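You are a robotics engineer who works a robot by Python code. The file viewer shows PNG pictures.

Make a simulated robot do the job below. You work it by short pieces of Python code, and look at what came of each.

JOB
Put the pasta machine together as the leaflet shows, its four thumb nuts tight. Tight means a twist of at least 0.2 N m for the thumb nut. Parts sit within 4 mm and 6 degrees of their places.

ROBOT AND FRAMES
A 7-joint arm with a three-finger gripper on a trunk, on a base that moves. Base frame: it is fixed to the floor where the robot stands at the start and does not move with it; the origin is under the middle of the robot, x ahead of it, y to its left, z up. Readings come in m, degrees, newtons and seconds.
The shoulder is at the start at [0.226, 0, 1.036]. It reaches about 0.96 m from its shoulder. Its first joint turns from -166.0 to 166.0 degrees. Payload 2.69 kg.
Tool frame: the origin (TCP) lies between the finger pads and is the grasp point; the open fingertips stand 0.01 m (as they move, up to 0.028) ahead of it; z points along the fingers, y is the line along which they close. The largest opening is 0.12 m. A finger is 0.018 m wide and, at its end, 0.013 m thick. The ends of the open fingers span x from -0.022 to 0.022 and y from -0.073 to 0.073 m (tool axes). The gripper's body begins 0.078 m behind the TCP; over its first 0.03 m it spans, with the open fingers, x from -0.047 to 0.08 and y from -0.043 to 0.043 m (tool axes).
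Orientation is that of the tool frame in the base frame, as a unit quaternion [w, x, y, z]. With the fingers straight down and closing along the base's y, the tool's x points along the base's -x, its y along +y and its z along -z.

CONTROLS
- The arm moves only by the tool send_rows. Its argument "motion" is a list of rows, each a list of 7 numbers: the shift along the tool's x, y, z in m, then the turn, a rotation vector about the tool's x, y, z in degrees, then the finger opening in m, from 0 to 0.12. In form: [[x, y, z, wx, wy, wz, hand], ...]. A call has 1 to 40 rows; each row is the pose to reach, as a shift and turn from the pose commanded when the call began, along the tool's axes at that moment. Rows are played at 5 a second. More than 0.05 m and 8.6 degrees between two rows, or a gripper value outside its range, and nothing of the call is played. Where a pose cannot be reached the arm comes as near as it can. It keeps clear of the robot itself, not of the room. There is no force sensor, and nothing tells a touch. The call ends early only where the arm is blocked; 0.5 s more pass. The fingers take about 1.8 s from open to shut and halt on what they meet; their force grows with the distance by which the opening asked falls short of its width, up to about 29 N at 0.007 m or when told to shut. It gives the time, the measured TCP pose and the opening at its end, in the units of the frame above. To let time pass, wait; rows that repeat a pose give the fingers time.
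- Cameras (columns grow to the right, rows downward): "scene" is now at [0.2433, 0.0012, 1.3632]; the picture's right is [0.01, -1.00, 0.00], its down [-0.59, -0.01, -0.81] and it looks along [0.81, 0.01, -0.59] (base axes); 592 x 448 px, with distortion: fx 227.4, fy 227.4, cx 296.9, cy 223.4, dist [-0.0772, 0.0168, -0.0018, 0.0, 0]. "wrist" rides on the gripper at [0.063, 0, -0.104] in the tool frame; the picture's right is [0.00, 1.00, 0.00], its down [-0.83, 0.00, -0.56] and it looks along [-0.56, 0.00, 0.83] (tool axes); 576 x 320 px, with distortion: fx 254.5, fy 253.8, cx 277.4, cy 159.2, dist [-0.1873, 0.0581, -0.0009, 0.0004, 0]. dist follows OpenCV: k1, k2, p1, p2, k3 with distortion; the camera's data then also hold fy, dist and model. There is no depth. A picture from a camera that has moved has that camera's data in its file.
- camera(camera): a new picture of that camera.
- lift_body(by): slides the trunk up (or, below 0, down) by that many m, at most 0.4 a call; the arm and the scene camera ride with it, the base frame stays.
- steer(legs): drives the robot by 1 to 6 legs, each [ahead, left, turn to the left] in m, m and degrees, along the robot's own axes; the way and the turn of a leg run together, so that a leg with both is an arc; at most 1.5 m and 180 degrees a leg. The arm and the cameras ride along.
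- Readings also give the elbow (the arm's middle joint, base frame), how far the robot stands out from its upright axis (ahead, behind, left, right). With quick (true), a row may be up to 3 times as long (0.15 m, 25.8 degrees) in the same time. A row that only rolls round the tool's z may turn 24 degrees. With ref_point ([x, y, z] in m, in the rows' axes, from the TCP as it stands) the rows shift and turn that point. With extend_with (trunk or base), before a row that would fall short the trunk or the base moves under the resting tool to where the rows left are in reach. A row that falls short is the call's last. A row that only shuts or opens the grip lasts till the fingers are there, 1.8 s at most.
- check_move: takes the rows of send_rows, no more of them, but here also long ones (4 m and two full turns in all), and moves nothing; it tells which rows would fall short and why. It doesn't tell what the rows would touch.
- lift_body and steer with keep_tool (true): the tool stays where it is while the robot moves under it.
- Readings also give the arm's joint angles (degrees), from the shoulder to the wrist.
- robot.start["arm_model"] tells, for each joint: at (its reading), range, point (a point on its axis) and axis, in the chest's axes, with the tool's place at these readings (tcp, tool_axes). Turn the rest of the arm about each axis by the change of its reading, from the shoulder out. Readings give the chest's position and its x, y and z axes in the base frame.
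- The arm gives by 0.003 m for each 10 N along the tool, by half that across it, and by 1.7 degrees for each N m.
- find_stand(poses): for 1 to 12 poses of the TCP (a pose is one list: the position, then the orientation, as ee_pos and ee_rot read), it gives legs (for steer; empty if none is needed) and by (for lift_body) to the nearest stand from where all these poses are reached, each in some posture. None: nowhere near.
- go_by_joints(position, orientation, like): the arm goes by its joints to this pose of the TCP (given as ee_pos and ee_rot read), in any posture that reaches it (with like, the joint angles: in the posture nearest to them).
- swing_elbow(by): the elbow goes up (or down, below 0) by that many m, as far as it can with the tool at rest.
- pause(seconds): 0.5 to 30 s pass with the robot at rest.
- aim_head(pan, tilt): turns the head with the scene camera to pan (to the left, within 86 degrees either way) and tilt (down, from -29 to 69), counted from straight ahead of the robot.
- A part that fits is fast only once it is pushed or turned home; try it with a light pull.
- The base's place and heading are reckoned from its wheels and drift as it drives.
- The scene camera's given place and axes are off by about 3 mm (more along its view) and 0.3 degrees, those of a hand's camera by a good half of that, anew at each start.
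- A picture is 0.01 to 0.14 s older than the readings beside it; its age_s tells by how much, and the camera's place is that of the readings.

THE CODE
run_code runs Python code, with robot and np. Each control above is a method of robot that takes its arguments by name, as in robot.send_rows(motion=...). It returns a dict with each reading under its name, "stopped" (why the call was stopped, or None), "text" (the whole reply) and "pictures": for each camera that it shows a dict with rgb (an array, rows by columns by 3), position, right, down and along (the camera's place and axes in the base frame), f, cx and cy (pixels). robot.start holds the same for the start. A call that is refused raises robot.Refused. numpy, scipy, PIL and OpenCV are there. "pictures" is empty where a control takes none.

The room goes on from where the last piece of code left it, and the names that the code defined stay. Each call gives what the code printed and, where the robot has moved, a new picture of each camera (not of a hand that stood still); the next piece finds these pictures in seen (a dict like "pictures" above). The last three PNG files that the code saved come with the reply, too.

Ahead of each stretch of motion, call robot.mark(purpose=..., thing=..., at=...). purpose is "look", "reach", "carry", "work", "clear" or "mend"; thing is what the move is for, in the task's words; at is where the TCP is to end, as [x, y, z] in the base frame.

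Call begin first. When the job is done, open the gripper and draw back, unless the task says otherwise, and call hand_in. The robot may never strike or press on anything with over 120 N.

Request:
begin()

```text
The code runs in /workdir/runs/start0.
time: 0.0
ee_pos: [0.4829, -0.1862, 1.129]
ee_rot: [0.001, 0.002, 1.0, 0.0]
gripper_width: 0.12
joint angles: [99.8, 111.6, -48.1, 113.1, -49.9, 115.2, -148.9]
elbow: [0.1981, -0.3252, 1.1905]
trunk travel left (down, up): [-0.613, 0.0]
robot x, y, heading: [-0.0007, 0.0028, -0.2]
stands out: [0.532, 0.306, 0.306, 0.402]
chest position: [0.1251, -0.0007, 1.0364]
chest axes: [[1.0, 0.0, 0.0], [0.0, 1.0, 0.0], [0.0, 0.0, 1.0]]
head pan, tilt: [0.8, 36.2]
at 0 s; pictures: scene, wrist
```

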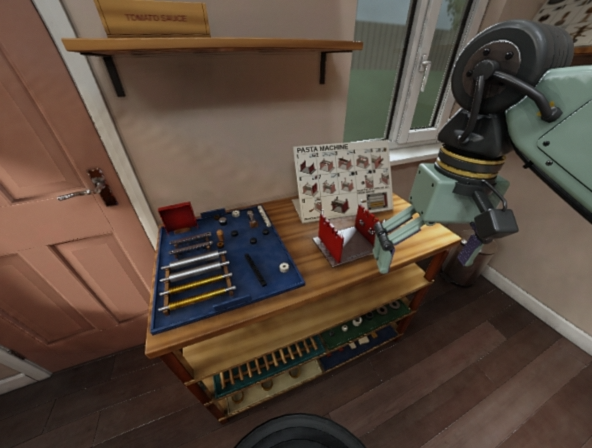

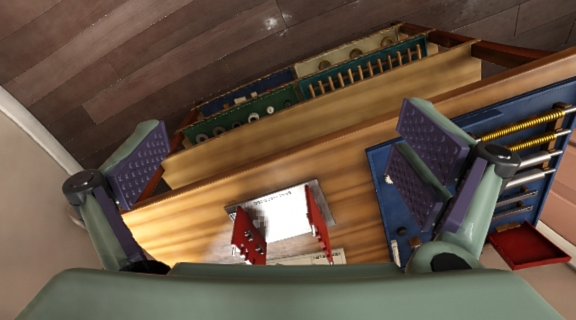

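```python
from PIL import Image
import cv2, json
print(robot.start.keys())
print({k:v for k,v in robot.start.items() if k not in('pictures','text')})
p=robot.start['pictures']['scene']
print({k:v for k,v in p.items() if k!='rgb'})
def crop(p,box,s,name):
    im=Image.fromarray(p['rgb'] if isinstance(p,dict) else p).crop(box)
    im=im.resize((int(im.width*s),int(im.height*s)),Image.LANCZOS); im.save(name)
crop(p,(280,130,410,280),7,'a.png')
crop(p,(140,190,320,340),6,'b.png')
```

```text
dict_keys(['stopped', 'text', 'time', 'ee_pos', 'ee_rot', 'gripper_width', 'joint angles', 'elbow', 'trunk travel left (down, up)', 'robot x, y, heading', 'stands out', 'chest position', 'chest axes', 'head pan, tilt', 'pictures', 'arm_model'])
{'stopped': None, 'time': 0.0, 'ee_pos': [0.4829, -0.1862, 1.129], 'ee_rot': [0.001, 0.002, 1.0, 0.0], 'gripper_width': 0.12, 'joint angles': [99.8, 111.6, -48.1, 113.1, -49.9, 115.2, -148.9], 'elbow': [0.1981, -0.3252, 1.1905], 'trunk travel left (down, up)': [-0.613, 0.0], 'robot x, y, heading': [-0.0007, 0.0028, -0.2], 'stands out': [0.532, 0.306, 0.306, 0.402], 'chest position': [0.1251, -0.0007, 1.0364], 'chest axes': [[1.0, 0.0, 0.0], [0.0, 1.0, 0.0], [0.0, 0.0, 1.0]], 'head pan, tilt': [0.8, 36.2], 'arm_model': {'at': [99.82, 111.62, -48.08, 113.1, -49.92, 115.16, -148.92], 'range': [[-164.0, 164.0], [-66.0, 124.0], [-147.0, 147.0], [2.0, 147.0], [-164.0, 164.0], [-115.0, 115.0], [-172.0, 172.0]], 'point': [[0.1, 0.0, 0.1], [0.1, 0.0, 0.0], [0.0829, -0.0989, 0.0398], [0.0702, -0.3257, 0.1545], [0.1651, -0.3002, 0.2243], [0.3549, -0.1862, 0.3288], [0.355, -0.1862, 0.2588]], 'axis': [[0.0, 0.0, -1.0], [-0.9853, 0.1706, 0.0], [-0.1586, -0.916, 0.3684], [-0.6116, 0.3841, 0.6917], [0.7752, 0.4656, 0.4269], [-0.5148, 0.8573, -0.0004], [0.0018, 0.0007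, -1.0]], 'slides': [False, False, False, False, False, False, False], 'tcp': [0.3553, -0.186, 0.0934], 'tool_axes': [[-1.0, 0.0017, -0.0018], [0.0017, 1.0, 0.0007], [0.0018, 0.0007, -1.0]]}}
{'position': array([2.4330e-01, 1.2000e-03, 1.3632e+00]), 'right': array([ 0.0131, -0.9999,  0.    ]), 'down': array([-0.5906, -0.0078, -0.8069]), 'along': array([ 0.8069,  0.0106, -0.5906]), 'f': 227.4, 'cx': 296.9, 'cy': 223.4, 'fy': 227.4, 'dist': array([-0.0772,  0.0168, -0.0018,  0.    ,  0.    ]), 'model': 'radial', 'age_s': 0.038}
at 0 s; pictures: a.png, b.png
```

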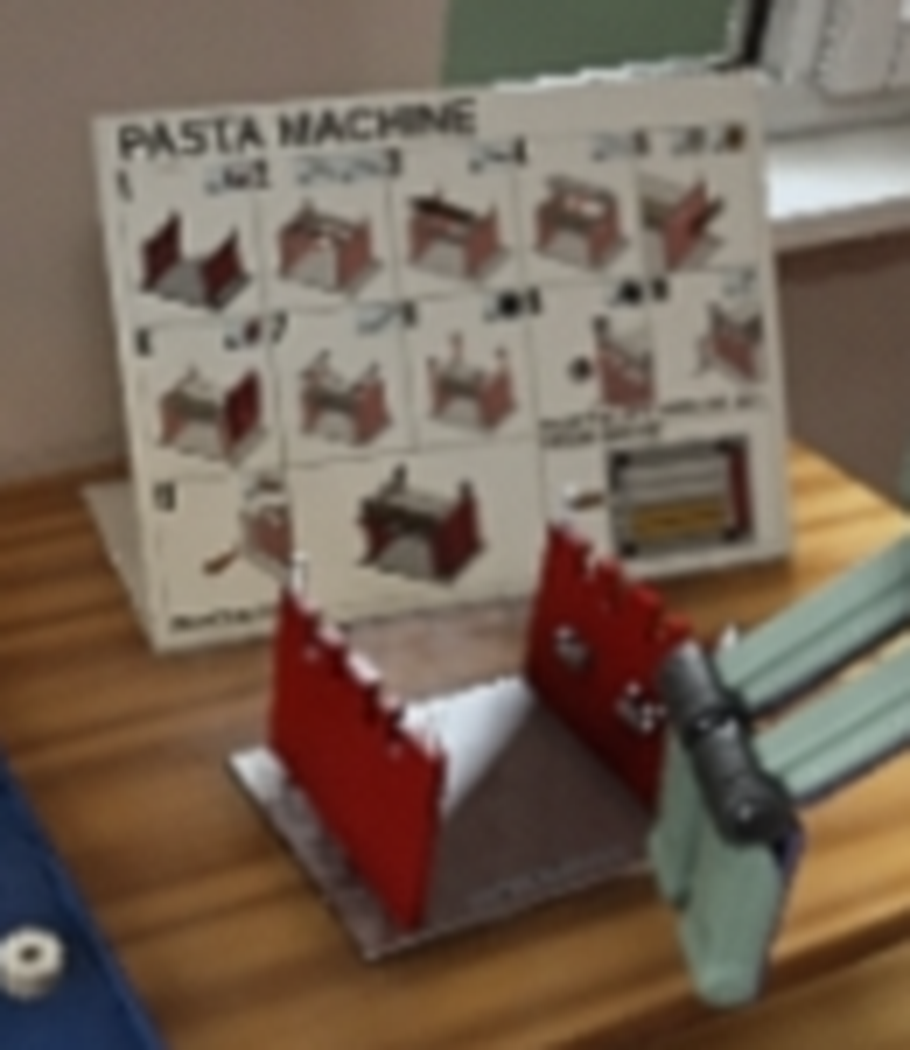

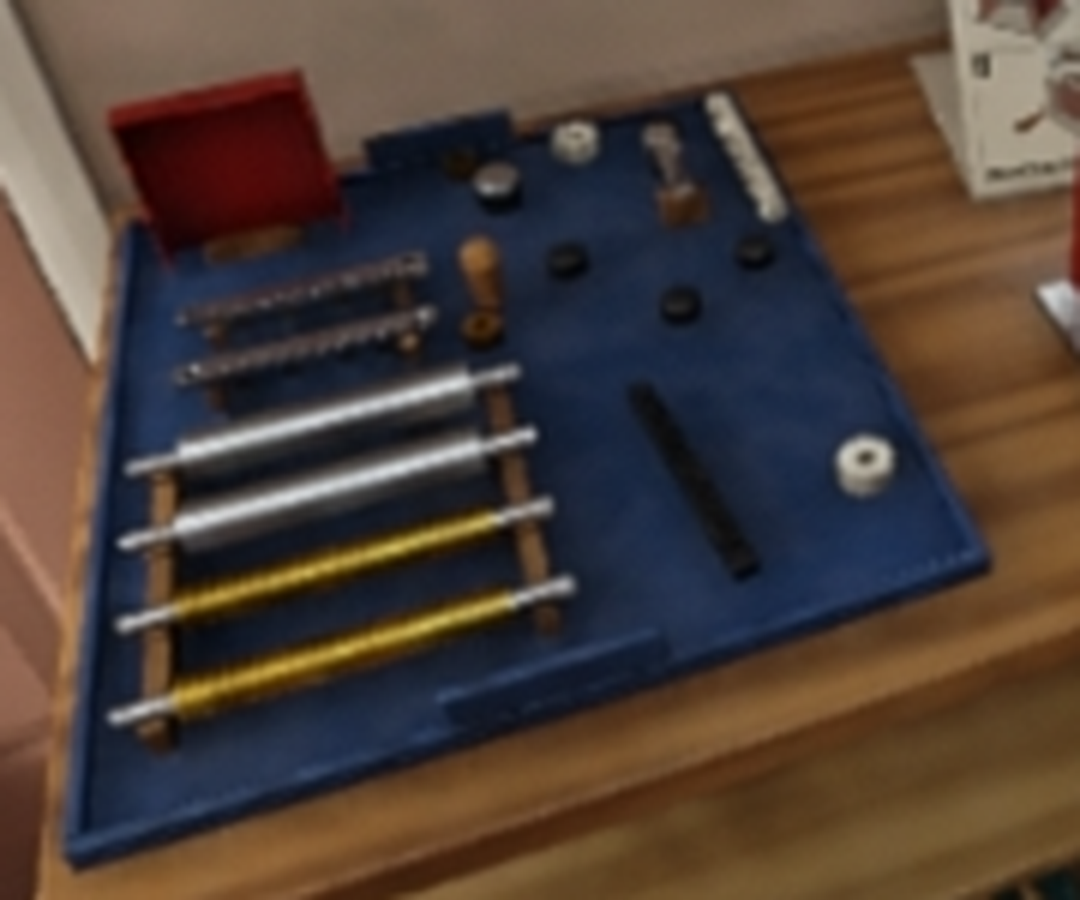

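```python
src = r'''
import numpy as np, cv2
from PIL import Image, ImageDraw
from scipy.spatial.transform import Rotation as Rot, Slerp
from scipy.optimize import least_squares
np.set_printoptions(precision=4,suppress=True,linewidth=150)
def Kof(p): return np.array([[p['f'],0,p['cx']],[0,p.get('fy',p['f']),p['cy']],[0,0,1.]])
def Rof(p):
    M=np.array([p['right'],p['down'],p['along']],float)
    u,s,vt=np.linalg.svd(M); return u@vt
def ray(p,uv):
    x=cv2.undistortPointsIter(np.array([[uv]],float),Kof(p),np.array(p['dist'],float),None,None,(3,50,1e-10))[0,0]
    d=Rof(p).T@np.array([x[0],x[1],1.]); return np.array(p['position'],float),d/np.linalg.norm(d)
def proj(p,X):
    X=np.atleast_2d(np.array(X,float)); Xc=(X-np.array(p['position']))@Rof(p).T
    uv,_=cv2.projectPoints(Xc,np.zeros(3),np.zeros(3),Kof(p),np.array(p['dist'],float)); return uv[:,0]
def onz(p,uv,z):
    o,d=ray(p,uv); return o+d*(z-o[2])/d[2]
def onplane(p,uv,P,n):
    o,d=ray(p,uv); return o+d*((np.array(P)-o)@n)/(d@n)
def tri(obs):
    A=np.zeros((3,3));b=np.zeros(3)
    for p,uv in obs:
        o,d=ray(p,uv);M=np.eye(3)-np.outer(d,d);A+=M;b+=M@o
    X=np.linalg.solve(A,b)
    return X,np.array([np.linalg.norm(proj(p,X)[0]-uv) for p,uv in obs])
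def crop(p,box,s,name,pts=None,grid=0,gain=1,gamma=1):
    a=p['rgb'] if isinstance(p,dict) else p
    if gain!=1 or gamma!=1: a=(255*np.clip(gain*(a/255.)**gamma,0,1)).astype(np.uint8)
    if box is None: box=(0,0,a.shape[1],a.shape[0])
    box=tuple(int(b) for b in box)
    im=Image.fromarray(a).crop(box)
    im=im.resize((int(im.width*s),int(im.height*s)),Image.BICUBIC if s>5 else Image.LANCZOS)
    d=ImageDraw.Draw(im)
    if grid:
        for x in range((box[0]//grid+1)*grid,box[2],grid):
            X=(x-box[0]+.5)*s; d.line([X,0,X,8],fill=(0,255,0)); d.text((X+2,8),str(x),fill=(0,255,0))
            for y in range((box[1]//grid+1)*grid,box[3],grid):
                Y=(y-box[1]+.5)*s; d.line([X-2,Y,X+2,Y],fill=(0,255,0));d.line([X,Y-2,X,Y+2],fill=(0,255,0))
        for y in range((box[1]//grid+1)*grid,box[3],grid):
            Y=(y-box[1]+.5)*s; d.line([0,Y,8,Y],fill=(0,255,0)); d.text((10,Y-5),str(y),fill=(0,255,0))
    if pts is not None:
        for q in pts:
            X=(q[0]-box[0]+.5)*s;Y=(q[1]-box[1]+.5)*s; d.ellipse([X-1.5,Y-1.5,X+1.5,Y+1.5],fill=(0,255,255))
    if name: im.save(name)
    return im
def q2R(q): return Rot.from_quat([q[1],q[2],q[3],q[0]]).as_matrix()
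def R2q(R):
    q=Rot.from_matrix(R).as_quat(); return [float(q[3]),float(q[0]),float(q[1]),float(q[2])]
def Rz(a): return Rot.from_euler('z',a,degrees=True).as_matrix()
def Ry(a): return Rot.from_euler('y',a,degrees=True).as_matrix()
def Rx(a): return Rot.from_euler('x',a,degrees=True).as_matrix()
'''
open('lib.py','w').write(src); exec(src)
S0=robot.start['pictures']['scene'];W0=robot.start['pictures']['wrist']
print({k:v for k,v in W0.items() if k!='rgb'})
crop(W0,(200,130,576,290),3.5,'a.png',grid=20)
crop(S0,(130,130,470,370),4,'b.png',grid=20)
```

```text
{'position': array([ 0.4171, -0.1869,  1.2321]), 'right': array([-0.0034,  1.    ,  0.0002]), 'down': array([0.8298, 0.0027, 0.558 ]), 'along': array([ 0.558 ,  0.002 , -0.8298]), 'f': 254.5, 'cx': 277.4, 'cy': 159.2, 'fy': 253.8, 'dist': array([-0.1873,  0.0581, -0.0009,  0.0004,  0.    ]), 'model': 'radial', 'age_s': 0.043}
at 0 s; pictures: a.png, b.png
```

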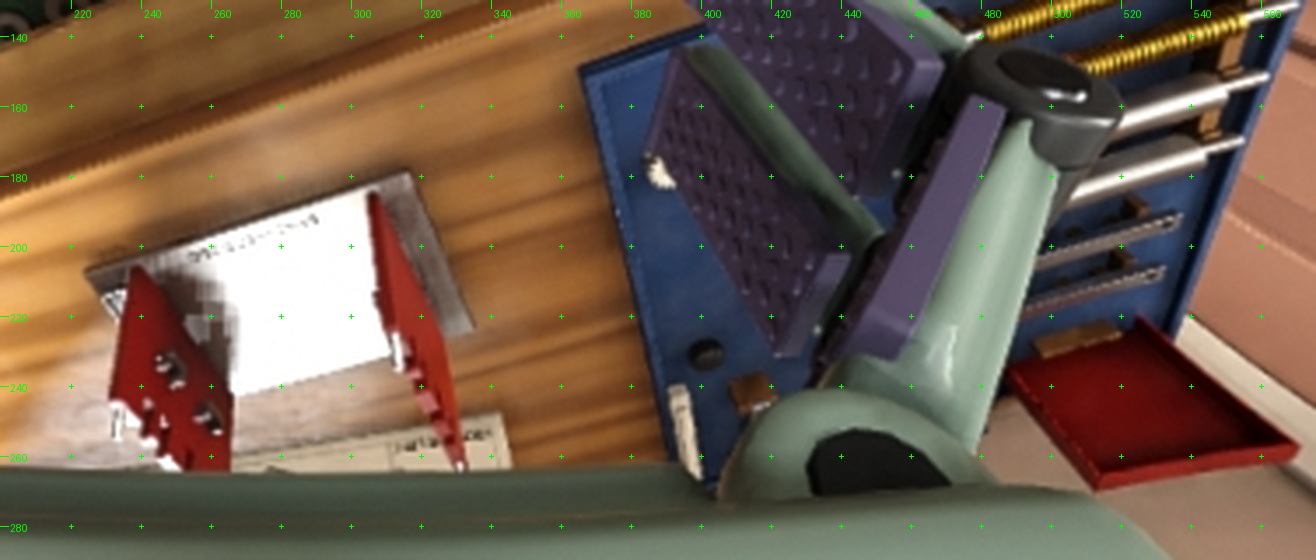

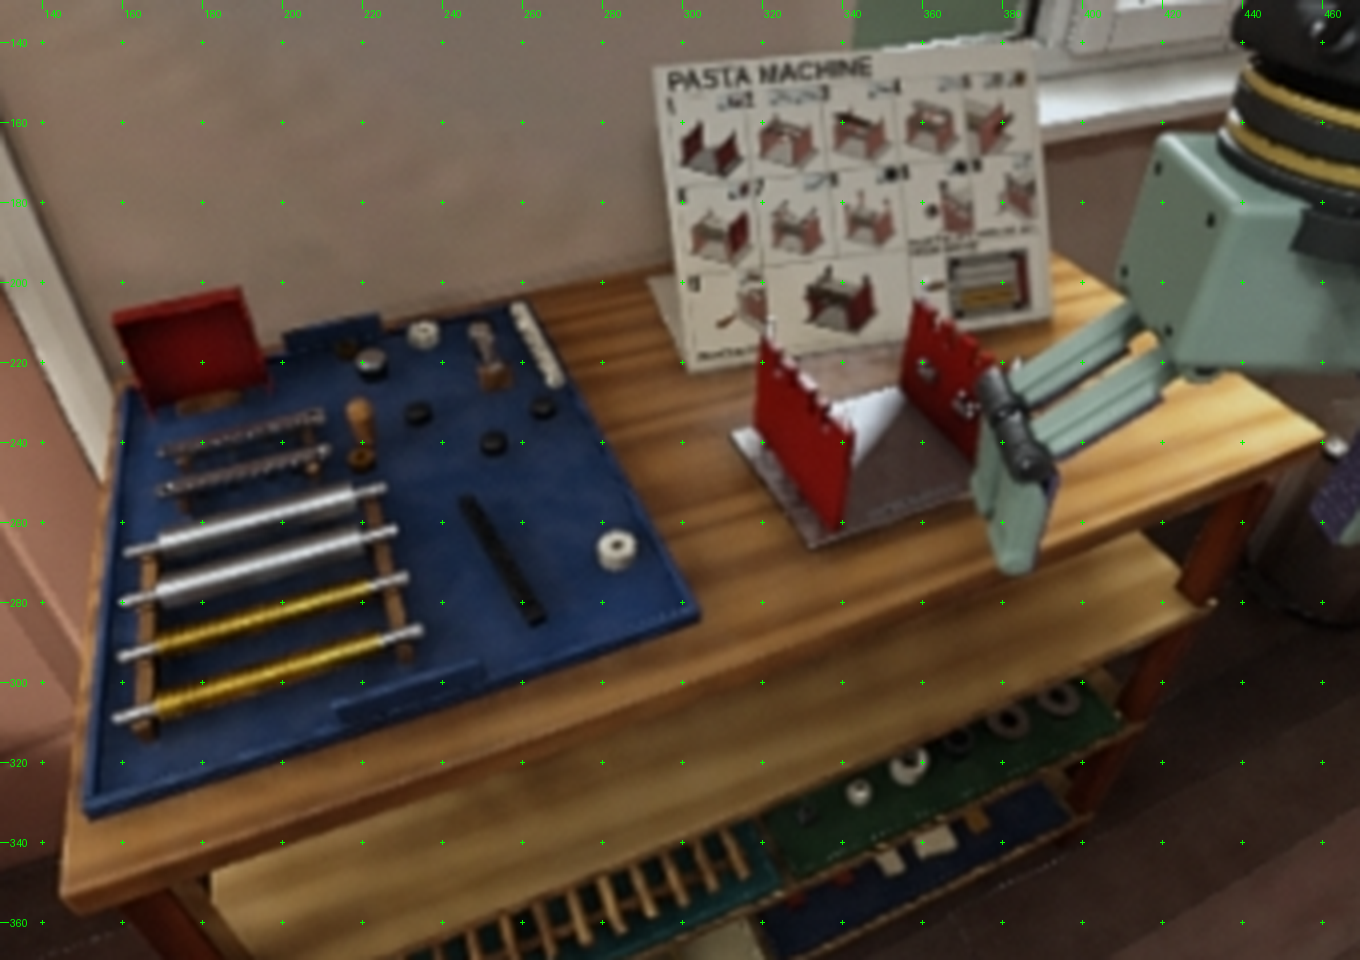

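```python
for n,a,b in [('base FL',(332.5,266),(316.5,178.5)),('base BL',(312,238),(335,223.5)),('tray FR',(304,282),(365,148.5)),('nut',(265,231),(401,231)),('leaf BL',(301.5,222),(342.5,247.5)),('plate L front bottom',(338.5,261.5),(306,185)),('cover top',(189.5,201.5),(514,269)),('cover top2',(158,208),(570,258))]:
    print(n,*tri([(S0,a),(W0,b)]))
```

```text
base FL [ 0.738  -0.1056  0.8312] [1.2259 1.8766]
base BL [ 0.8824 -0.0462  0.8246] [1.0901 1.6692]
tray FR [ 0.6699 -0.0163  0.8308] [2.5132 3.7578]
nut [0.9111 0.1297 0.8323] [1.1667 1.7412]
leaf BL [ 0.9915 -0.0078  0.8167] [1.1867 1.7991]
plate L front bottom [ 0.7525 -0.1261  0.8356] [1.4632 2.2553]
cover top [0.9479 0.4061 0.9396] [0.7829 1.3132]
cover top2 [0.8977 0.5018 0.9407] [1.2821 2.5636]
at 0 s; pictures: none, as the robot has not moved
```

```python
zt=0.822
for n,a in [('tab FL',(145,352)),('tab FR',(461,238)),('tab BR',(393,193)),('tab BL',(158,226)),('leaf BL',(301.5,222)),('leaf BR',(392.5,209)),('tray FL',(151.5,333)),('tray FR',(304,284)),('tray BR',(261,205.5)),('base FL',(332.5,266)),('base BL',(312,238))]:
    print(n,onz(S0,a,zt))
A=onz(S0,(145,352),zt);B=onz(S0,(461,238),zt);print(np.degrees(np.arctan2(*(A-B)[[1,0]]))-90,np.linalg.norm(A-B))
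print(robot.start['text'])
```

```text
tab FL [0.4661 0.3603 0.822 ]
tab FR [ 0.8946 -0.6198  0.822 ]
tab BR [ 1.2464 -0.4677  0.822 ]
tab BL [0.9561 0.5767 0.822 ]
leaf BL [ 0.9925 -0.0077  0.822 ]
leaf BR [ 1.0968 -0.4155  0.822 ]
tray FL [0.5129 0.3682 0.822 ]
tray FR [ 0.6783 -0.0142  0.822 ]
tray BR [1.1175 0.1751 0.822 ]
base FL [ 0.7517 -0.1068  0.822 ]
base BL [ 0.8917 -0.0463  0.822 ]
23.615118723335428 1.069704033949013
time: 0.0
ee_pos: [0.4829, -0.1862, 1.129]
ee_rot: [0.001, 0.002, 1.0, 0.0]
gripper_width: 0.12
joint angles: [99.8, 111.6, -48.1, 113.1, -49.9, 115.2, -148.9]
elbow: [0.1981, -0.3252, 1.1905]
trunk travel left (down, up): [-0.613, 0.0]
robot x, y, heading: [-0.0007, 0.0028, -0.2]
stands out: [0.532, 0.306, 0.306, 0.402]
chest position: [0.1251, -0.0007, 1.0364]
chest axes: [[1.0, 0.0, 0.0], [0.0, 1.0, 0.0], [0.0, 0.0, 1.0]]
head pan, tilt: [0.8, 36.2]
at 0 s; pictures: none, as the robot has not moved
```

```python
TH=23.5
U=np.array([np.cos(np.radians(TH)),np.sin(np.radians(TH)),0]);V=np.array([-U[1],U[0],0]);Z=np.array([0,0,1.])
goal=0.19*U-0.30*V
th=np.radians(TH+0.2)
Vm=np.array([[np.sin(th)/th,-(1-np.cos(th))/th],[(1-np.cos(th))/th,np.sin(th)/th]])
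al=np.linalg.solve(Vm,goal[:2]-np.array([-0.0007,0.0028]));print(goal,al)
robot.mark(purpose='reach',thing='pasta machine parts',at=list(map(float,goal+0.483*U-0.186*V+1.129*Z)))
r=robot.steer(legs=[[float(al[0]),float(al[1]),TH+0.2]])
print(r['text'])
```

```text
[ 0.2939 -0.1994  0.    ] [ 0.2485 -0.2602]
time: 2.9
ee_pos: [0.8187, -0.185, 1.1284]
ee_rot: [0.001, -0.204, 0.979, 0.0]
gripper_width: 0.12
joint angles: [99.8, 111.6, -48.1, 113.1, -49.9, 115.2, -148.9]
elbow: [0.6136, -0.4295, 1.1929]
trunk travel left (down, up): [-0.613, 0.0]
robot x, y, heading: [0.307, -0.2104, 23.8]
stands out: [0.532, 0.306, 0.306, 0.402]
chest position: [0.4193, -0.1572, 1.0363]
chest axes: [[0.9163, 0.4005, -0.0002], [-0.4005, 0.9163, 0.0], [0.0002, 0.0, 1.0]]
head pan, tilt: [0.8, 36.2]
at 3 s; pictures: scene, wrist
```

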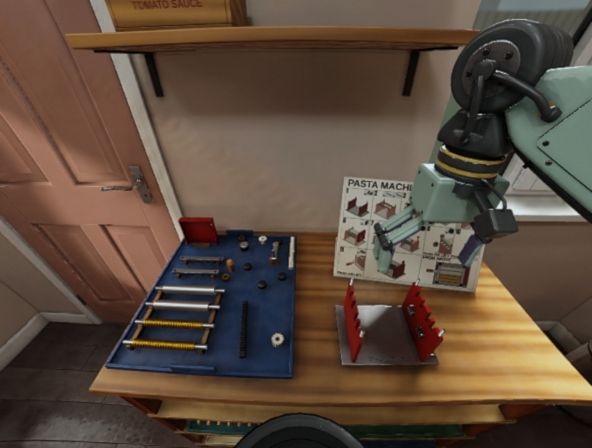

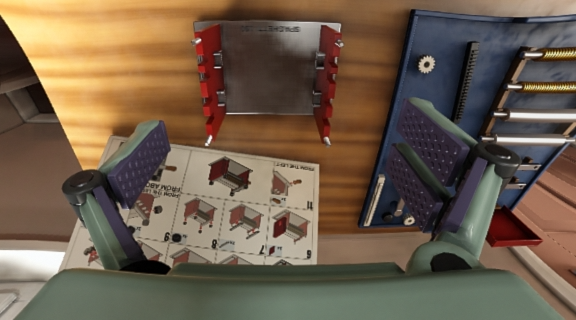

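```python
S1=seen['scene'];W1=seen['wrist']
im=crop(W1,(60,120,330,275),5,None).rotate(180);im.save('a.png')
crop(W1,(180,5,360,155),7,'b.png',grid=20)
crop(S1,(100,205,310,385),6,'c.png',grid=20,gamma=0.8)
```

```text
at 3 s; pictures: a.png, b.png, c.png
```

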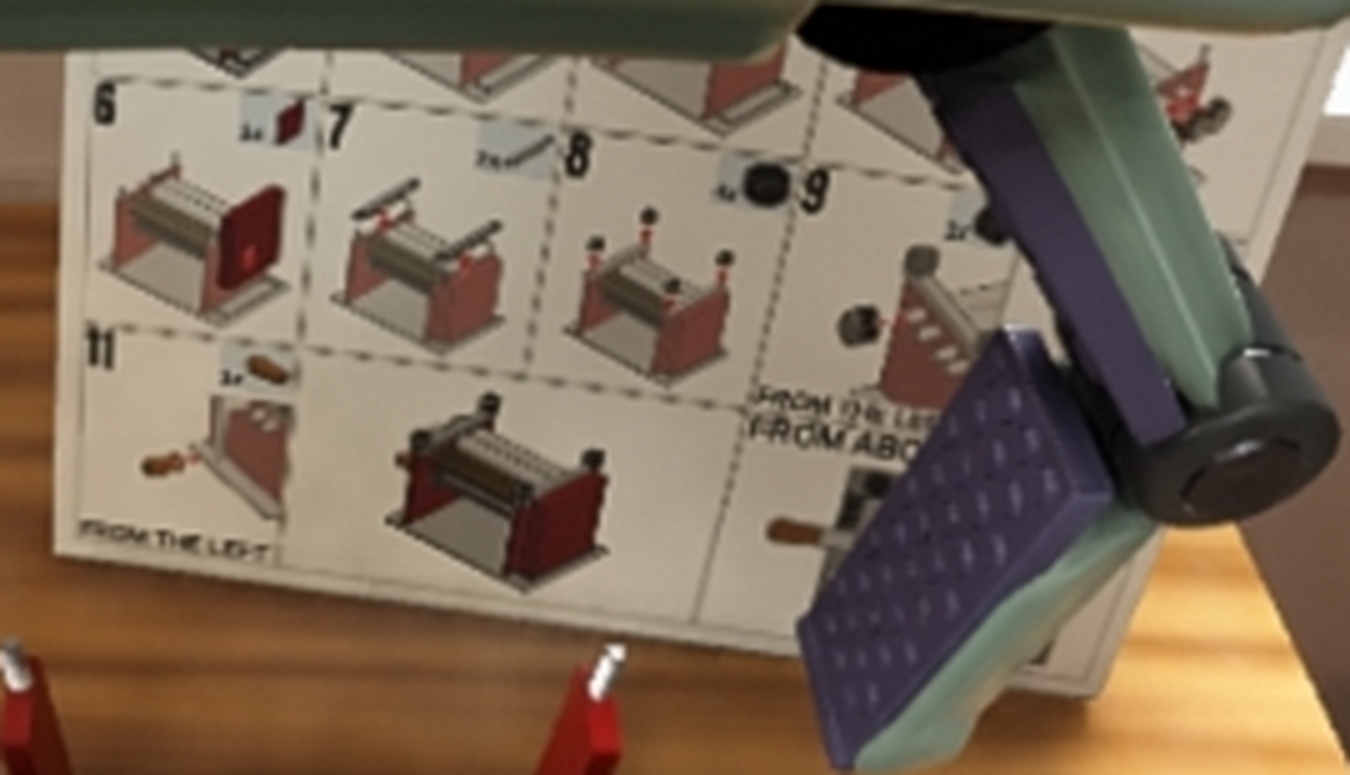

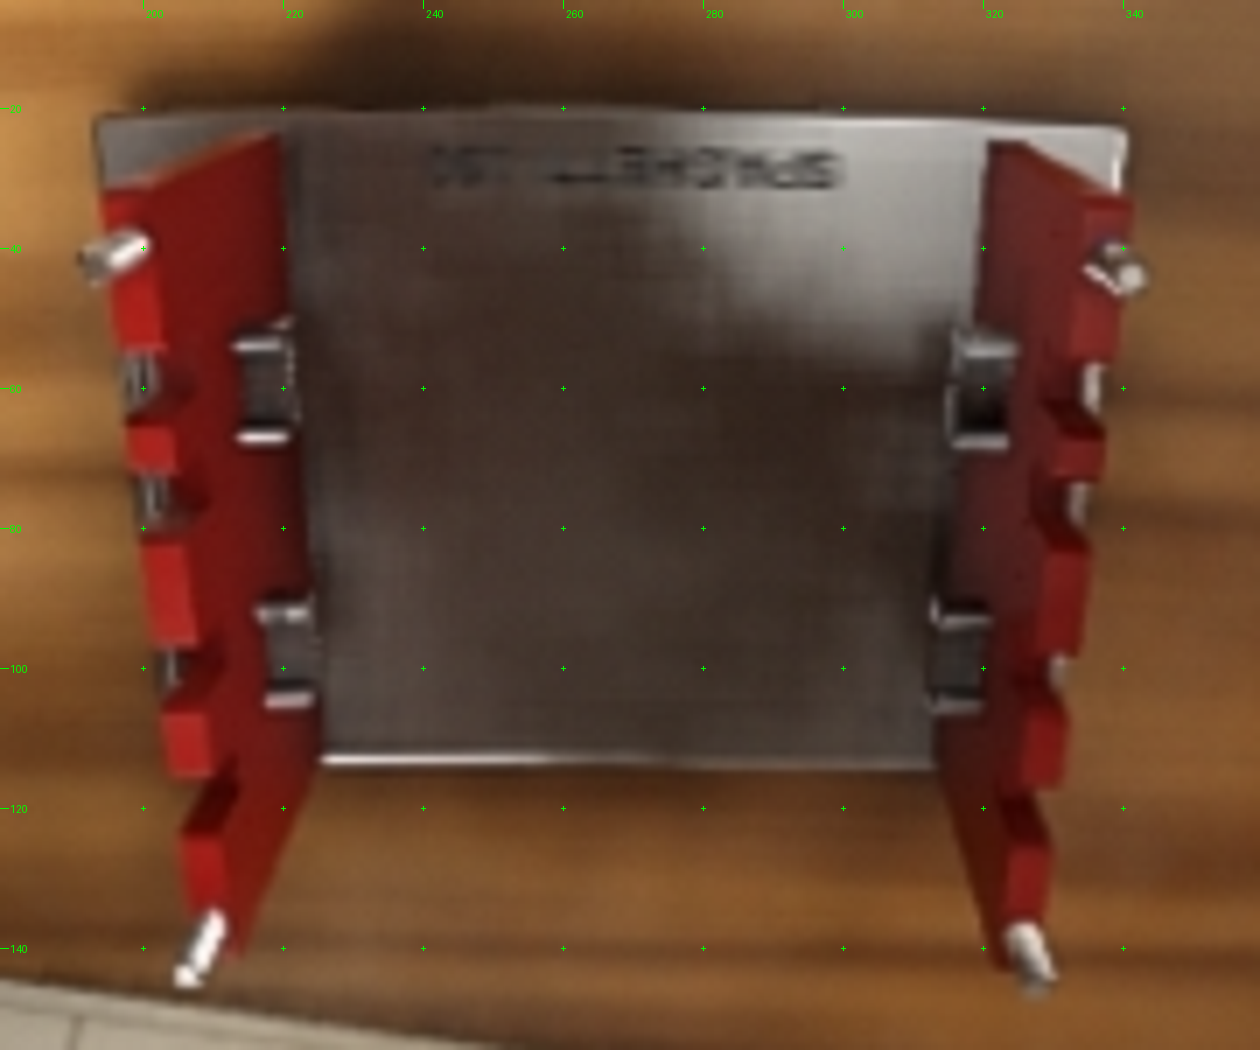

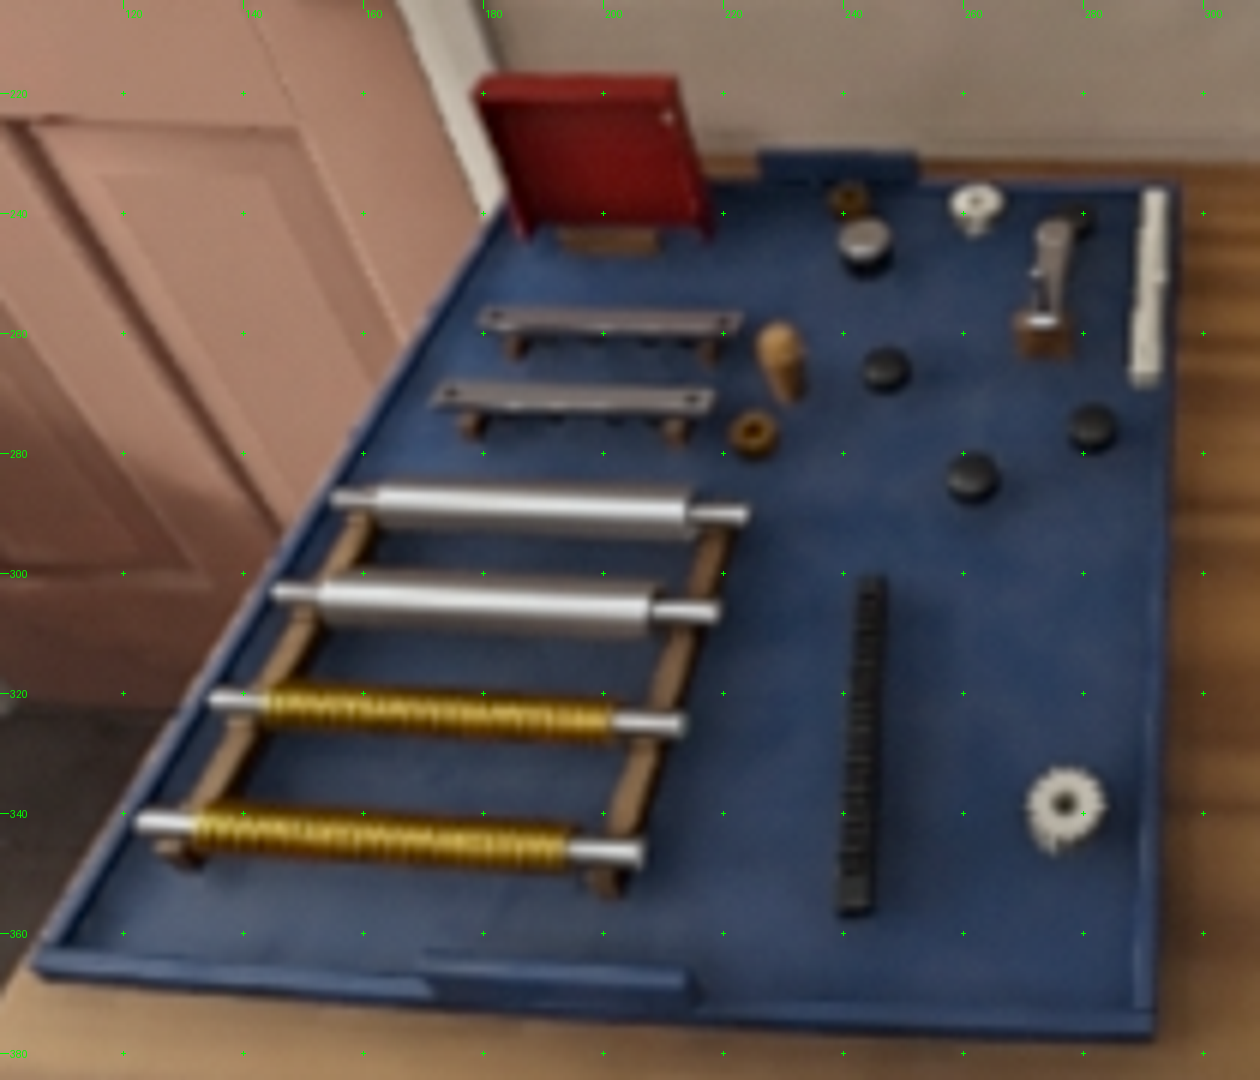

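```python
crop(S1,(325,170,490,375),6,'a.png',grid=20)
crop(W1,(60,125,330,275),5,'b.png',grid=20)
print({k:v for k,v in W1.items() if k!='rgb'})
print({k:v for k,v in S1.items() if k!='rgb'})
```

```text
{'position': array([ 0.7598, -0.2115,  1.2327]), 'right': array([-0.4026,  0.9154, -0.0005]), 'down': array([0.7603, 0.3347, 0.5567]), 'along': array([ 0.5098,  0.2238, -0.8306]), 'f': 254.5, 'cx': 277.4, 'cy': 159.2, 'fy': 253.8, 'dist': array([-0.1873,  0.0581, -0.0009,  0.0004,  0.    ]), 'model': 'radial', 'age_s': 0.02}
{'position': array([ 0.5265, -0.1092,  1.3631]), 'right': array([ 0.4125, -0.911 ,  0.    ]), 'down': array([-0.5382, -0.2436, -0.8068]), 'along': array([ 0.735 ,  0.3328, -0.5908]), 'f': 227.4, 'cx': 296.9, 'cy': 223.4, 'fy': 227.4, 'dist': array([-0.0772,  0.0168, -0.0018,  0.    ,  0.    ]), 'model': 'radial', 'age_s': 0.014}
at 3 s; pictures: a.png, b.png
```

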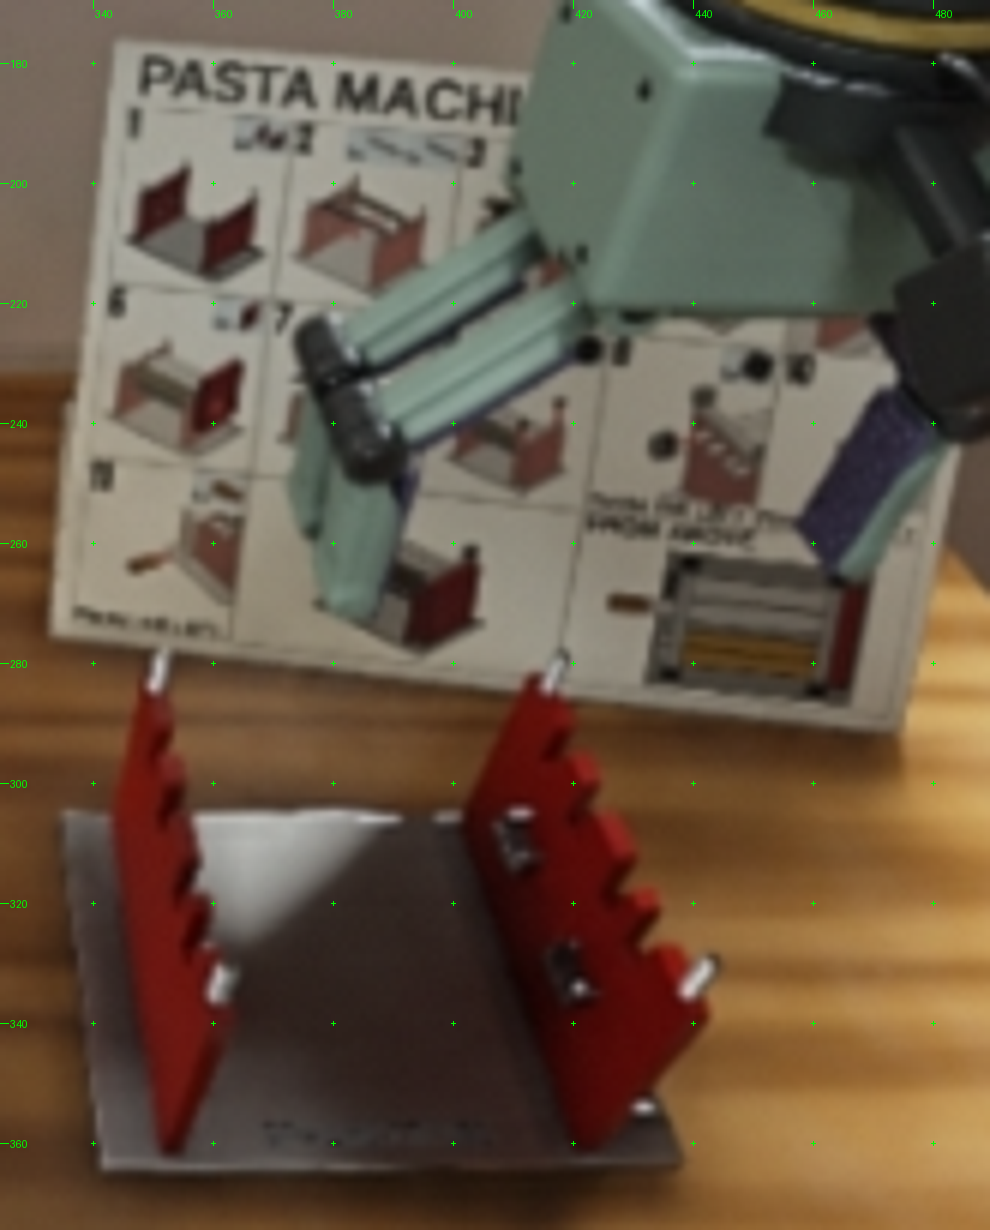

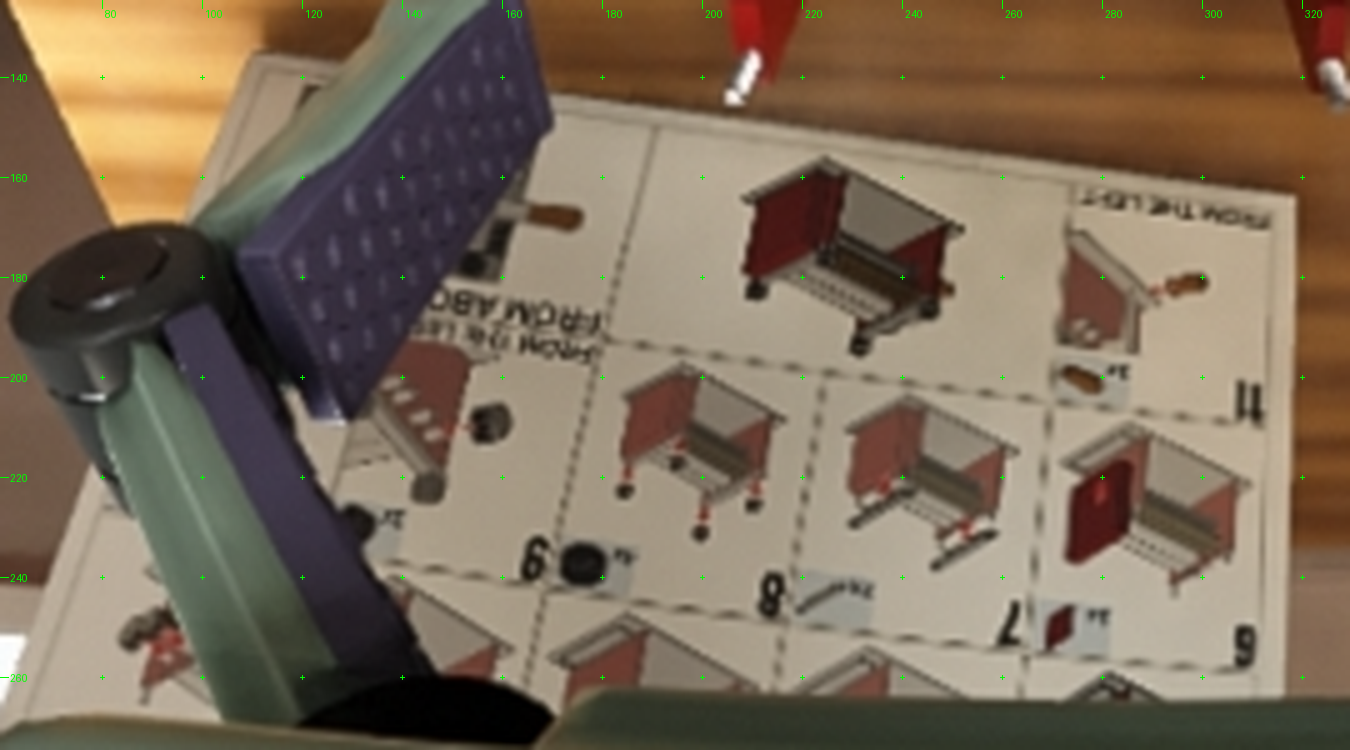

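```python
src2=r'''
TH=23.5
RT=Rz(TH)   # table frame -> base
def toT(p):
    q=dict(p)
    for k in('position','right','down','along'): q[k]=RT.T@np.array(p[k],float)
    return q
def B(x): return [float(a) for a in RT@np.array(x,float)]
'''
open('lib.py','a').write(src2);exec(src2)
s0,w0,s1,w1=map(toT,(S0,W0,S1,W1))
for n,a,b in [('leaf BL',(332.8,275.3),(318.5,163.8)),('leaf BR',(474.5,291.3),(110,135)),('leaf x',(421,253.5),(179.5,192.5)),
 ('stud BL top',(351.7,278),(327.5,144)),('stud BR top',(418,279),(206.3,143.5)),('stud FL top',(362.5,331.5),(341,43.8)),('stud FR top',(443,329.5),(192.8,42.5)),('base FL',(341.2,363.8),(340.5,23)),('base FR',(438,363),(193,21.5))]:
    print(n,*tri([(s1,a),(w1,b)]))
print('leaf TL',*tri([(s1,(343.5,176.3)),(s0,(292.7,146))]))
print('leaf BL',*tri([(s1,(332.8,275.3)),(s0,(301.5,222))]))
print(RT.T@np.array(r['ee_pos']),RT.T@np.array(r['chest position']))
```

```text
leaf BL [ 0.8998 -0.4138  0.8264] [1.3309 2.0118]
leaf BR [ 0.8064 -0.7861  0.8709] [1.0944 1.4704]
leaf x [ 0.9024 -0.662   0.9144] [2.2128 3.4772]
stud BL top [ 0.7778 -0.4312  0.9579] [1.92   3.3223]
stud BR top [ 0.7753 -0.5847  0.9589] [1.4546 2.4183]
stud FL top [ 0.6536 -0.4298  0.9566] [0.9286 1.5197]
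stud FR top [ 0.6509 -0.5814  0.9641] [1.3994 2.2225]
base FL [ 0.6419 -0.4043  0.8377] [1.4157 1.9151]
base FR [ 0.6383 -0.6153  0.8437] [1.6047 2.0891]
leaf TL [ 1.0912 -0.4428  1.0703] [0.8971 0.6906]
leaf BL [ 0.9298 -0.416   0.8011] [1.0149 0.7568]
[ 0.677  -0.4961  1.1284] [ 0.3218 -0.3114  1.0363]
at 3 s; pictures: none, as the robot has not moved
```

```python
def leafpts(x):
    c=x[:3];yaw,tilt,w,h=x[3:7]
    e=Rz(yaw)@np.array([0,-1,0.]);f=Rz(yaw)@np.array([1,0,0.]);up=f*np.sin(np.radians(tilt))+Z*np.cos(np.radians(tilt))
    return c,e,up,np.array([c,c+w*e,c+h*up,c+w*e+h*up])
def res(x):
    P=leafpts(x)[3]
    return np.r_[(proj(s0,P)-[(301.5,222),(392.5,209),(292.7,146),(388.5,140)]).ravel()*.5,(proj(s1,P[:3])-[(332.8,275.3),(474.5,291.3),(343.5,176.3)]).ravel(),(proj(w1,P[:2])-[(318.5,163.8),(110,135)]).ravel(),(x[2]-0.826)*300]
o=least_squares(res,[0.9,-0.41,0.825,-8,30,0.42,0.297]);print(o.x,o.fun)
LC,LE,LU,_=leafpts(o.x);LN=np.cross(LU,LE);print(LN)
src3=r'''
Z=np.array([0,0,1.])
CAMT=np.array([0.063,0,-0.104])
RD=np.array([[-1,0,0],[0,1,0],[0,0,-1.]])  # fingers down, camera toward robot (table frame)
def ori(yaw=0,tilt=0,roll=0):
    # tilt>0: fingers point forward (away from the camera side); yaw about vertical
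    return Rz(yaw)@Ry(-tilt)@RD@Rz(roll)
class St: pass
def meas(r): return RT.T@np.array(r['ee_pos']),RT.T@q2R(r['ee_rot'])
def sync(r):
    st.p,st.R=meas(r)
def ang(A,Bm): return np.degrees(np.linalg.norm(Rot.from_matrix(A.T@Bm).as_rotvec()))
def torows(poses,p0=None,R0=None):
    p0=st.p if p0 is None else p0; R0=st.R if R0 is None else R0
    return [[float(a) for a in np.r_[R0.T@(p-p0),np.degrees(Rot.from_matrix(R0.T@R).as_rotvec()),min(0.12,max(0,g))]] for p,R,g in poses]
def path(wps,step=0.04,dang=7.5,blend=0.04,start=None,ease=True):
    # wps: list of (p,R,g[,step]); corners are rounded, ends eased
    cur=start or (st.p,st.R,st.g)
    P=[np.array(cur[0],float)];Rs=[cur[1]];G=[cur[2]];S=[step]
    for w in wps:
        P.append(P[-1] if w[0] is None else np.array(w[0],float));Rs.append(Rs[-1] if w[1] is None else w[1]);G.append(G[-1] if w[2] is None else w[2]);S.append(w[3] if len(w)>3 else step)
    n=len(P)-1;L=[np.linalg.norm(P[i+1]-P[i]) for i in range(n)]
    sl=Slerp(np.arange(n+1),Rot.from_matrix(Rs))
    ts=np.linspace(0,n,400*n+1)
    X=np.array([np.interp(ts,np.arange(n+1),[p[k] for p in P]) for k in range(3)]).T
    for i in range(1,n):
        if min(L[i-1],L[i])<1e-4: continue
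        b=min(blend,.45*L[i-1],.45*L[i]);ta=i-b/L[i-1];tb=i+b/L[i]
        A=P[i]+(P[i-1]-P[i])*b/L[i-1];C=P[i]+(P[i+1]-P[i])*b/L[i]
        m=(ts>=ta)&(ts<=tb);s=np.interp(ts[m],[ta,i,tb],[0,.5,1])[:,None]
        X[m]=(1-s)**2*A+2*s*(1-s)*P[i]+s*s*C
    seg=np.minimum(ts[1:]-1e-9,n-1e-9).astype(int)
    da=np.array([ang(Rs[i],Rs[i+1]) for i in range(n)])[seg]/400
    dg=np.abs(np.diff(G))[seg]/400
    c=np.maximum.reduce([np.linalg.norm(np.diff(X,axis=0),axis=1)/np.array(S[1:])[seg],da/dang,dg/0.02,np.full(len(seg),1e-9)])
    c=np.r_[0,np.cumsum(c)];T=c[-1]
    if ease and T>1.5:
        N=int(np.ceil(T+1.0));w=np.ones(N);w[0]=.6;w[-1]=.4
    else:
        N=max(1,int(np.ceil(T-1e-6)));w=np.ones(N)
    tt=np.interp(np.cumsum(w)/w.sum()*T,c,ts);tt[-1]=n
    return [(np.array([np.interp(t,ts,X[:,k]) for k in range(3)]),sl(t).as_matrix(),float(np.interp(t,np.arange(n+1),G))) for t in tt]
def report(r):
    p,R=meas(r);e=np.degrees(Rot.from_matrix(R@st.R.T).as_rotvec())
    print('t',r['time'],'stop',r['stopped'],'p',p,'err mm',np.round((p-st.p)*1e3,1),'rot',np.round(e,2),'g',r['gripper_width'],'q',r['joint angles'],'trunk',r['trunk travel left (down, up)'][1])
def play(poses,quiet=False,**kw):
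    r=None
    for i in range(0,len(poses),40):
        ch=poses[i:i+40]
        r=robot.send_rows(motion=torows(ch),**kw)
        st.p,st.R,st.g=ch[-1];st.r=r
        if r['stopped']:
            print('STOPPED',r['text']);report(r);sync(r);raise RuntimeError('stopped')
    if not quiet: report(r)
    return r
def go(*wps,quiet=False,**kw): return play(path(list(wps),**kw),quiet=quiet)
def chk(*wps,**kw):
    ps=path(list(wps),**kw)
    if len(ps)>40: ps=[ps[i] for i in np.linspace(0,len(ps)-1,40).round().astype(int)]
    r=robot.check_move(motion=torows(ps));print(len(ps),r['text']);return r
def grip(g,n=1):
    return play([(st.p,st.R,g)]*n)
def snap(name,cam='wrist'):
    r=robot.camera(camera=cam);p=toT(r['pictures'][cam])
    p['tcp'],p['Rt']=meas(r) if 'ee_pos' in r else meas(st.r);p['cmd']=(st.p.copy(),st.R.copy());p['cam']=cam;p['g']=st.r['gripper_width']
    PICS[name]=p
    import pickle;pickle.dump(p,open('pic_%s.pkl'%name,'wb'))
    return p
def mark(purpose,thing,at): robot.mark(purpose=purpose,thing=thing,at=B(at))
'''
open('lib.py','a').write(src3);exec(src3)
st=St();sync(r);st.g=0.12;st.r=r;PICS={'s0':s0,'w0':w0,'s1':s1,'w1':w1}
print(st.p,st.R)
def leafpose(a,b,d,tilt=24,yaw=None):
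    R=ori(o.x[3] if yaw is None else yaw,tilt)
    al=R@np.array([-0.558,0,0.83]);cam=LC+a*LE+b*LU-d*al
    return cam-R@CAMT,R
LP=[leafpose(a,0.165,0.19) for a in (0.335,0.205,0.085)]
for p,R in LP: print(p,(p-LC)@LN)
chk(*[(p,R,None) for p,R in LP])
```

```text
[ 0.8992 -0.4132  0.8252 -9.0291 32.7328  0.4172  0.3041] [ 1.5719 -0.0871  1.1727 -0.1077  1.1344  0.052  -0.4882 -0.0215  0.2201  1.6497  0.806   2.1384  0.2414 -0.0228  0.9473  1.3191  0.7011  1.7182
 -0.2301]
[ 0.8308 -0.132  -0.5407]
[ 0.677  -0.4961  1.1284] [[-1.     -0.0007  0.002 ]
 [-0.0007  1.     -0.0004]
 [-0.002  -0.0004 -1.    ]]
[ 0.8744 -0.7484  0.9956] -0.0684980960389007
[ 0.8948 -0.62    0.9956] -0.06849809603890065
[ 0.9136 -0.5015  0.9956] -0.06849809603890072
16 would fall short: row 9 (row 9: joint 7 at its end (1 is at the shoulder); short by 0.021 m and 2.0 degrees; another posture of the arm reaches the last pose; with extend_with the robot looks for a place from which the rows are in reach)
at 3 s; pictures: scene, wrist
```

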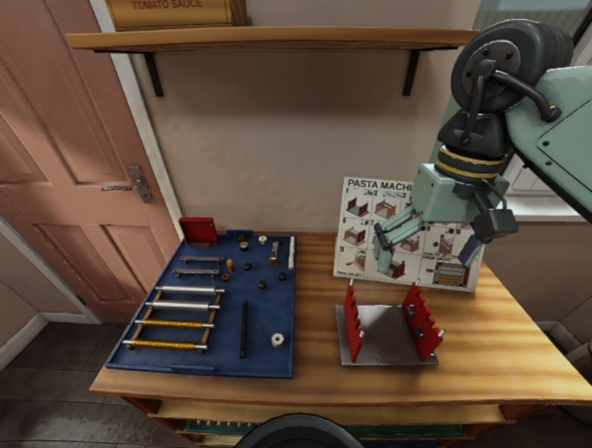

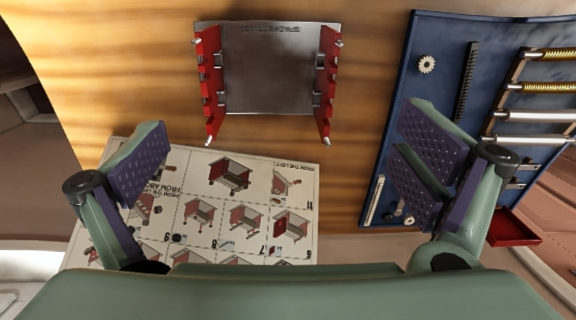

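```python
src4=r'''
AM=robot.start['arm_model']
Q0=np.array(AM['at']);QR=np.array(AM['range']);AP=np.array(AM['point']);AX=np.array(AM['axis']);AX/=np.linalg.norm(AX,axis=1)[:,None]
def chest(r=None):
    r=r or st.r
    return RT.T@np.array(r['chest position']),RT.T@np.array(r['chest axes']).T
def fk(q,ch=None,full=False):
    c,C=ch or chest();R=np.eye(3);t=np.zeros(3);pts=[];axs=[]
    for i in range(7):
        pts.append(c+C@(R@AP[i]+t));axs.append(C@R@AX[i])
        Ri=Rot.from_rotvec(AX[i]*np.radians(q[i]-Q0[i])).as_matrix()
        t=R@(AP[i]-Ri@AP[i])+t;R=R@Ri
    p=c+C@(R@np.array(AM['tcp'])+t);Rr=C@R@np.array(AM['tool_axes']).T
    return (p,Rr,np.array(pts),np.array(axs)) if full else (p,Rr)
def ik(p,R,q0,ch=None,it=60,w=0.0):
    q=np.array(q0,float)
    for k in range(it):
        pp,RR,pts,axs=fk(q,ch,True)
        e=np.r_[p-pp,0.3*Rot.from_matrix(R@RR.T).as_rotvec()]
        J=np.vstack([np.cross(axs,pp-pts).T,0.3*axs.T])
        Jp=J.T@np.linalg.inv(J@J.T+1e-5*np.eye(6))
        mid=QR.mean(1);half=(QR[:,1]-QR[:,0])/2;x=(q-mid)/half
        dq=Jp@e+(np.eye(7)-Jp@J)@(-w*x**7/half*100)*(k<it-8)
        dq=np.degrees(dq);dq*=min(1,15/max(1e-9,np.abs(dq).max()))
        q=np.clip(q+dq,QR[:,0],QR[:,1])
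        if w==0 and np.linalg.norm(e)<1e-5: break
    pp,RR,pts,axs=fk(q,ch,True)
    return q,np.linalg.norm(p-pp)+0.3*np.radians(ang(R,RR)),pts
def iks(p,R,ch=None,n=25):
    rng=np.random.default_rng(0);out=[]
    for i in range(n):
        q,e,pts=ik(p,R,rng.uniform(QR[:,0]*.8,QR[:,1]*.8),ch,it=80,w=0.1)
        if e<1e-3 and not any(np.abs(q-o[0]).max()<25 for o in out): out.append((q,pts[3],np.minimum(q-QR[:,0],QR[:,1]-q).min()))
    for q,el,m in sorted(out,key=lambda a:-a[2]): print(np.round(q),'elbow',np.round(el,2),'margin %.0f'%m)
    return out
'''
open('lib.py','a').write(src4);exec(src4)
print(fk(st.r['joint angles']))
for nm,(p,R) in dict(l0=LP[0],l2=LP[2],mach=((0.72,-0.51,0.92),ori(0)),mach90=((0.72,-0.51,0.92),ori(90)),machm90=((0.72,-0.51,0.92),ori(-90)),mach180=((0.72,-0.51,0.92),ori(180)),roll=((0.72,0,0.86),ori(90)),rollm=((0.72,0,0.86),ori(-90))).items():
    print(nm);iks(np.array(p),R,n=14)
```

```text
(array([ 0.6774, -0.4967,  1.1295]), array([[-1.    , -0.0002,  0.0006],
       [-0.0002,  1.    ,  0.0011],
       [-0.0006,  0.001 , -1.    ]]))
l0
[ 91.  95. -69.  85.  91. -87.   4.] elbow [ 0.45 -0.67  1.08] margin 28
[  6. 107.  82.  85. -82. -96. -80.] elbow [ 0.76 -0.38  1.14] margin 17
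[  6. 107.  82.  84.  98.  96. 100.] elbow [ 0.76 -0.38  1.14] margin 17
l2
[ 80.  98. -69. 111.  89. -89.  42.] elbow [ 0.52 -0.65  1.1 ] margin 26
[  80.   98.  -69.  111.  -91.   89. -138.] elbow [ 0.52 -0.65  1.1 ] margin 26
[-34. 104.  73. 111. -87. -92. -69.] elbow [ 0.73 -0.15  1.13] margin 20
[-34. 104.  73. 111.  93.  92. 111.] elbow [ 0.73 -0.15  1.13] margin 20
mach
[-33. 103.  76. 128.  71.  93.  83.] elbow [ 0.73 -0.15  1.13] margin 19
[ 100.  101.  -75.  128.  -72.   95. -149.] elbow [ 0.4  -0.66  1.11] margin 19
[100. 102. -75. 128. 109. -94.  30.] elbow [ 0.39 -0.66  1.12] margin 19
[ -33.  103.   76.  128. -109.  -93.  -97.] elbow [ 0.73 -0.15  1.13] margin 19
mach90
[-33. 103.  76. 128.  71.  93.  -7.] elbow [ 0.73 -0.15  1.13] margin 19
[100. 102. -75. 128. -71.  94. 120.] elbow [ 0.39 -0.66  1.12] margin 19
machm90
[100. 101. -75. 128. -72.  95. -59.] elbow [ 0.4  -0.66  1.11] margin 19
[101. 103. -76. 128. 109. -93. 120.] elbow [ 0.39 -0.66  1.13] margin 19
[ -32.  101.   75.  128. -108.  -95.   -8.] elbow [ 0.74 -0.15  1.12] margin 19
[-31.  98.  73. 128.  73.  98. 171.] elbow [ 0.74 -0.15  1.1 ] margin 1
mach180
[-33. 103.  76. 128.  71.  93. -97.] elbow [ 0.73 -0.15  1.12] margin 19
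[100. 100. -74. 128. -72.  95.  31.] elbow [ 0.4  -0.66  1.11] margin 19
[ -33.  103.   76.  128. -109.  -93.   83.] elbow [ 0.73 -0.15  1.12] margin 19
[ 100.  100.  -74.  128.  107.  -96. -149.] elbow [ 0.4  -0.67  1.11] margin 19
roll
[-105.   99.   86.  117.   80.   89.   78.] elbow [0.36 0.04 1.1 ] margin 25
[-105.  100.   87.  117. -100.  -88. -102.] elbow [0.36 0.04 1.1 ] margin 24
rollm
[ 13.  98. -86. 117. -81.  90.  15.] elbow [ 0.78 -0.36  1.09] margin 25
[-106.  100.   87.  117. -100.  -88.   78.] elbow [0.36 0.04 1.1 ] margin 24
[-106.  101.   87.  117.   79.   87. -102.] elbow [0.36 0.04 1.1 ] margin 23
at 3 s; pictures: none, as the robot has not moved
```

```python
LP=[leafpose(0.335,0.165,0.19,yaw=-22),leafpose(0.205,0.165,0.19,yaw=-12),leafpose(0.085,0.165,0.19,yaw=-9)]
for p,R in LP:
    tips=[p+R@np.array([x,y,0.012]) for x in(-.022,.022) for y in(-.073,.073)]
    print(p,[round((t-LC)@LN,3) for t in tips])
c=chk(((0.78,-0.66,1.08),ori(-18,12),None),*[(p,R,None) for p,R in LP])
if 'short' not in c['text']:
    mark('look','leaflet',LP[0][0])
    go(((0.78,-0.66,1.08),ori(-18,12),None),(LP[0][0],LP[0][1],None),blend=0.08)
    L0=snap('L0');crop(L0,None,2.5,None).rotate(180).save('a.png')
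```

```text
[ 0.8781 -0.7351  0.9956] [np.float64(-0.059), np.float64(-0.032), np.float64(-0.083), np.float64(-0.055)]
[ 0.8954 -0.6169  0.9956] [np.float64(-0.05), np.float64(-0.043), np.float64(-0.074), np.float64(-0.067)]
[ 0.9136 -0.5016  0.9956] [np.float64(-0.046), np.float64(-0.046), np.float64(-0.071), np.float64(-0.071)]
16 every row is in reach
t 5.3 stop None p [ 0.8777 -0.7371  0.9969] err mm [-0.4 -2.   1.3] rot [ 0.23  0.13 -0.06] g 0.12 q [90.8, 96.7, -70.8, 88.8, -92.1, 87.0, -158.8] trunk 0.0
at 5 s; pictures: scene, wrist, a.png
```

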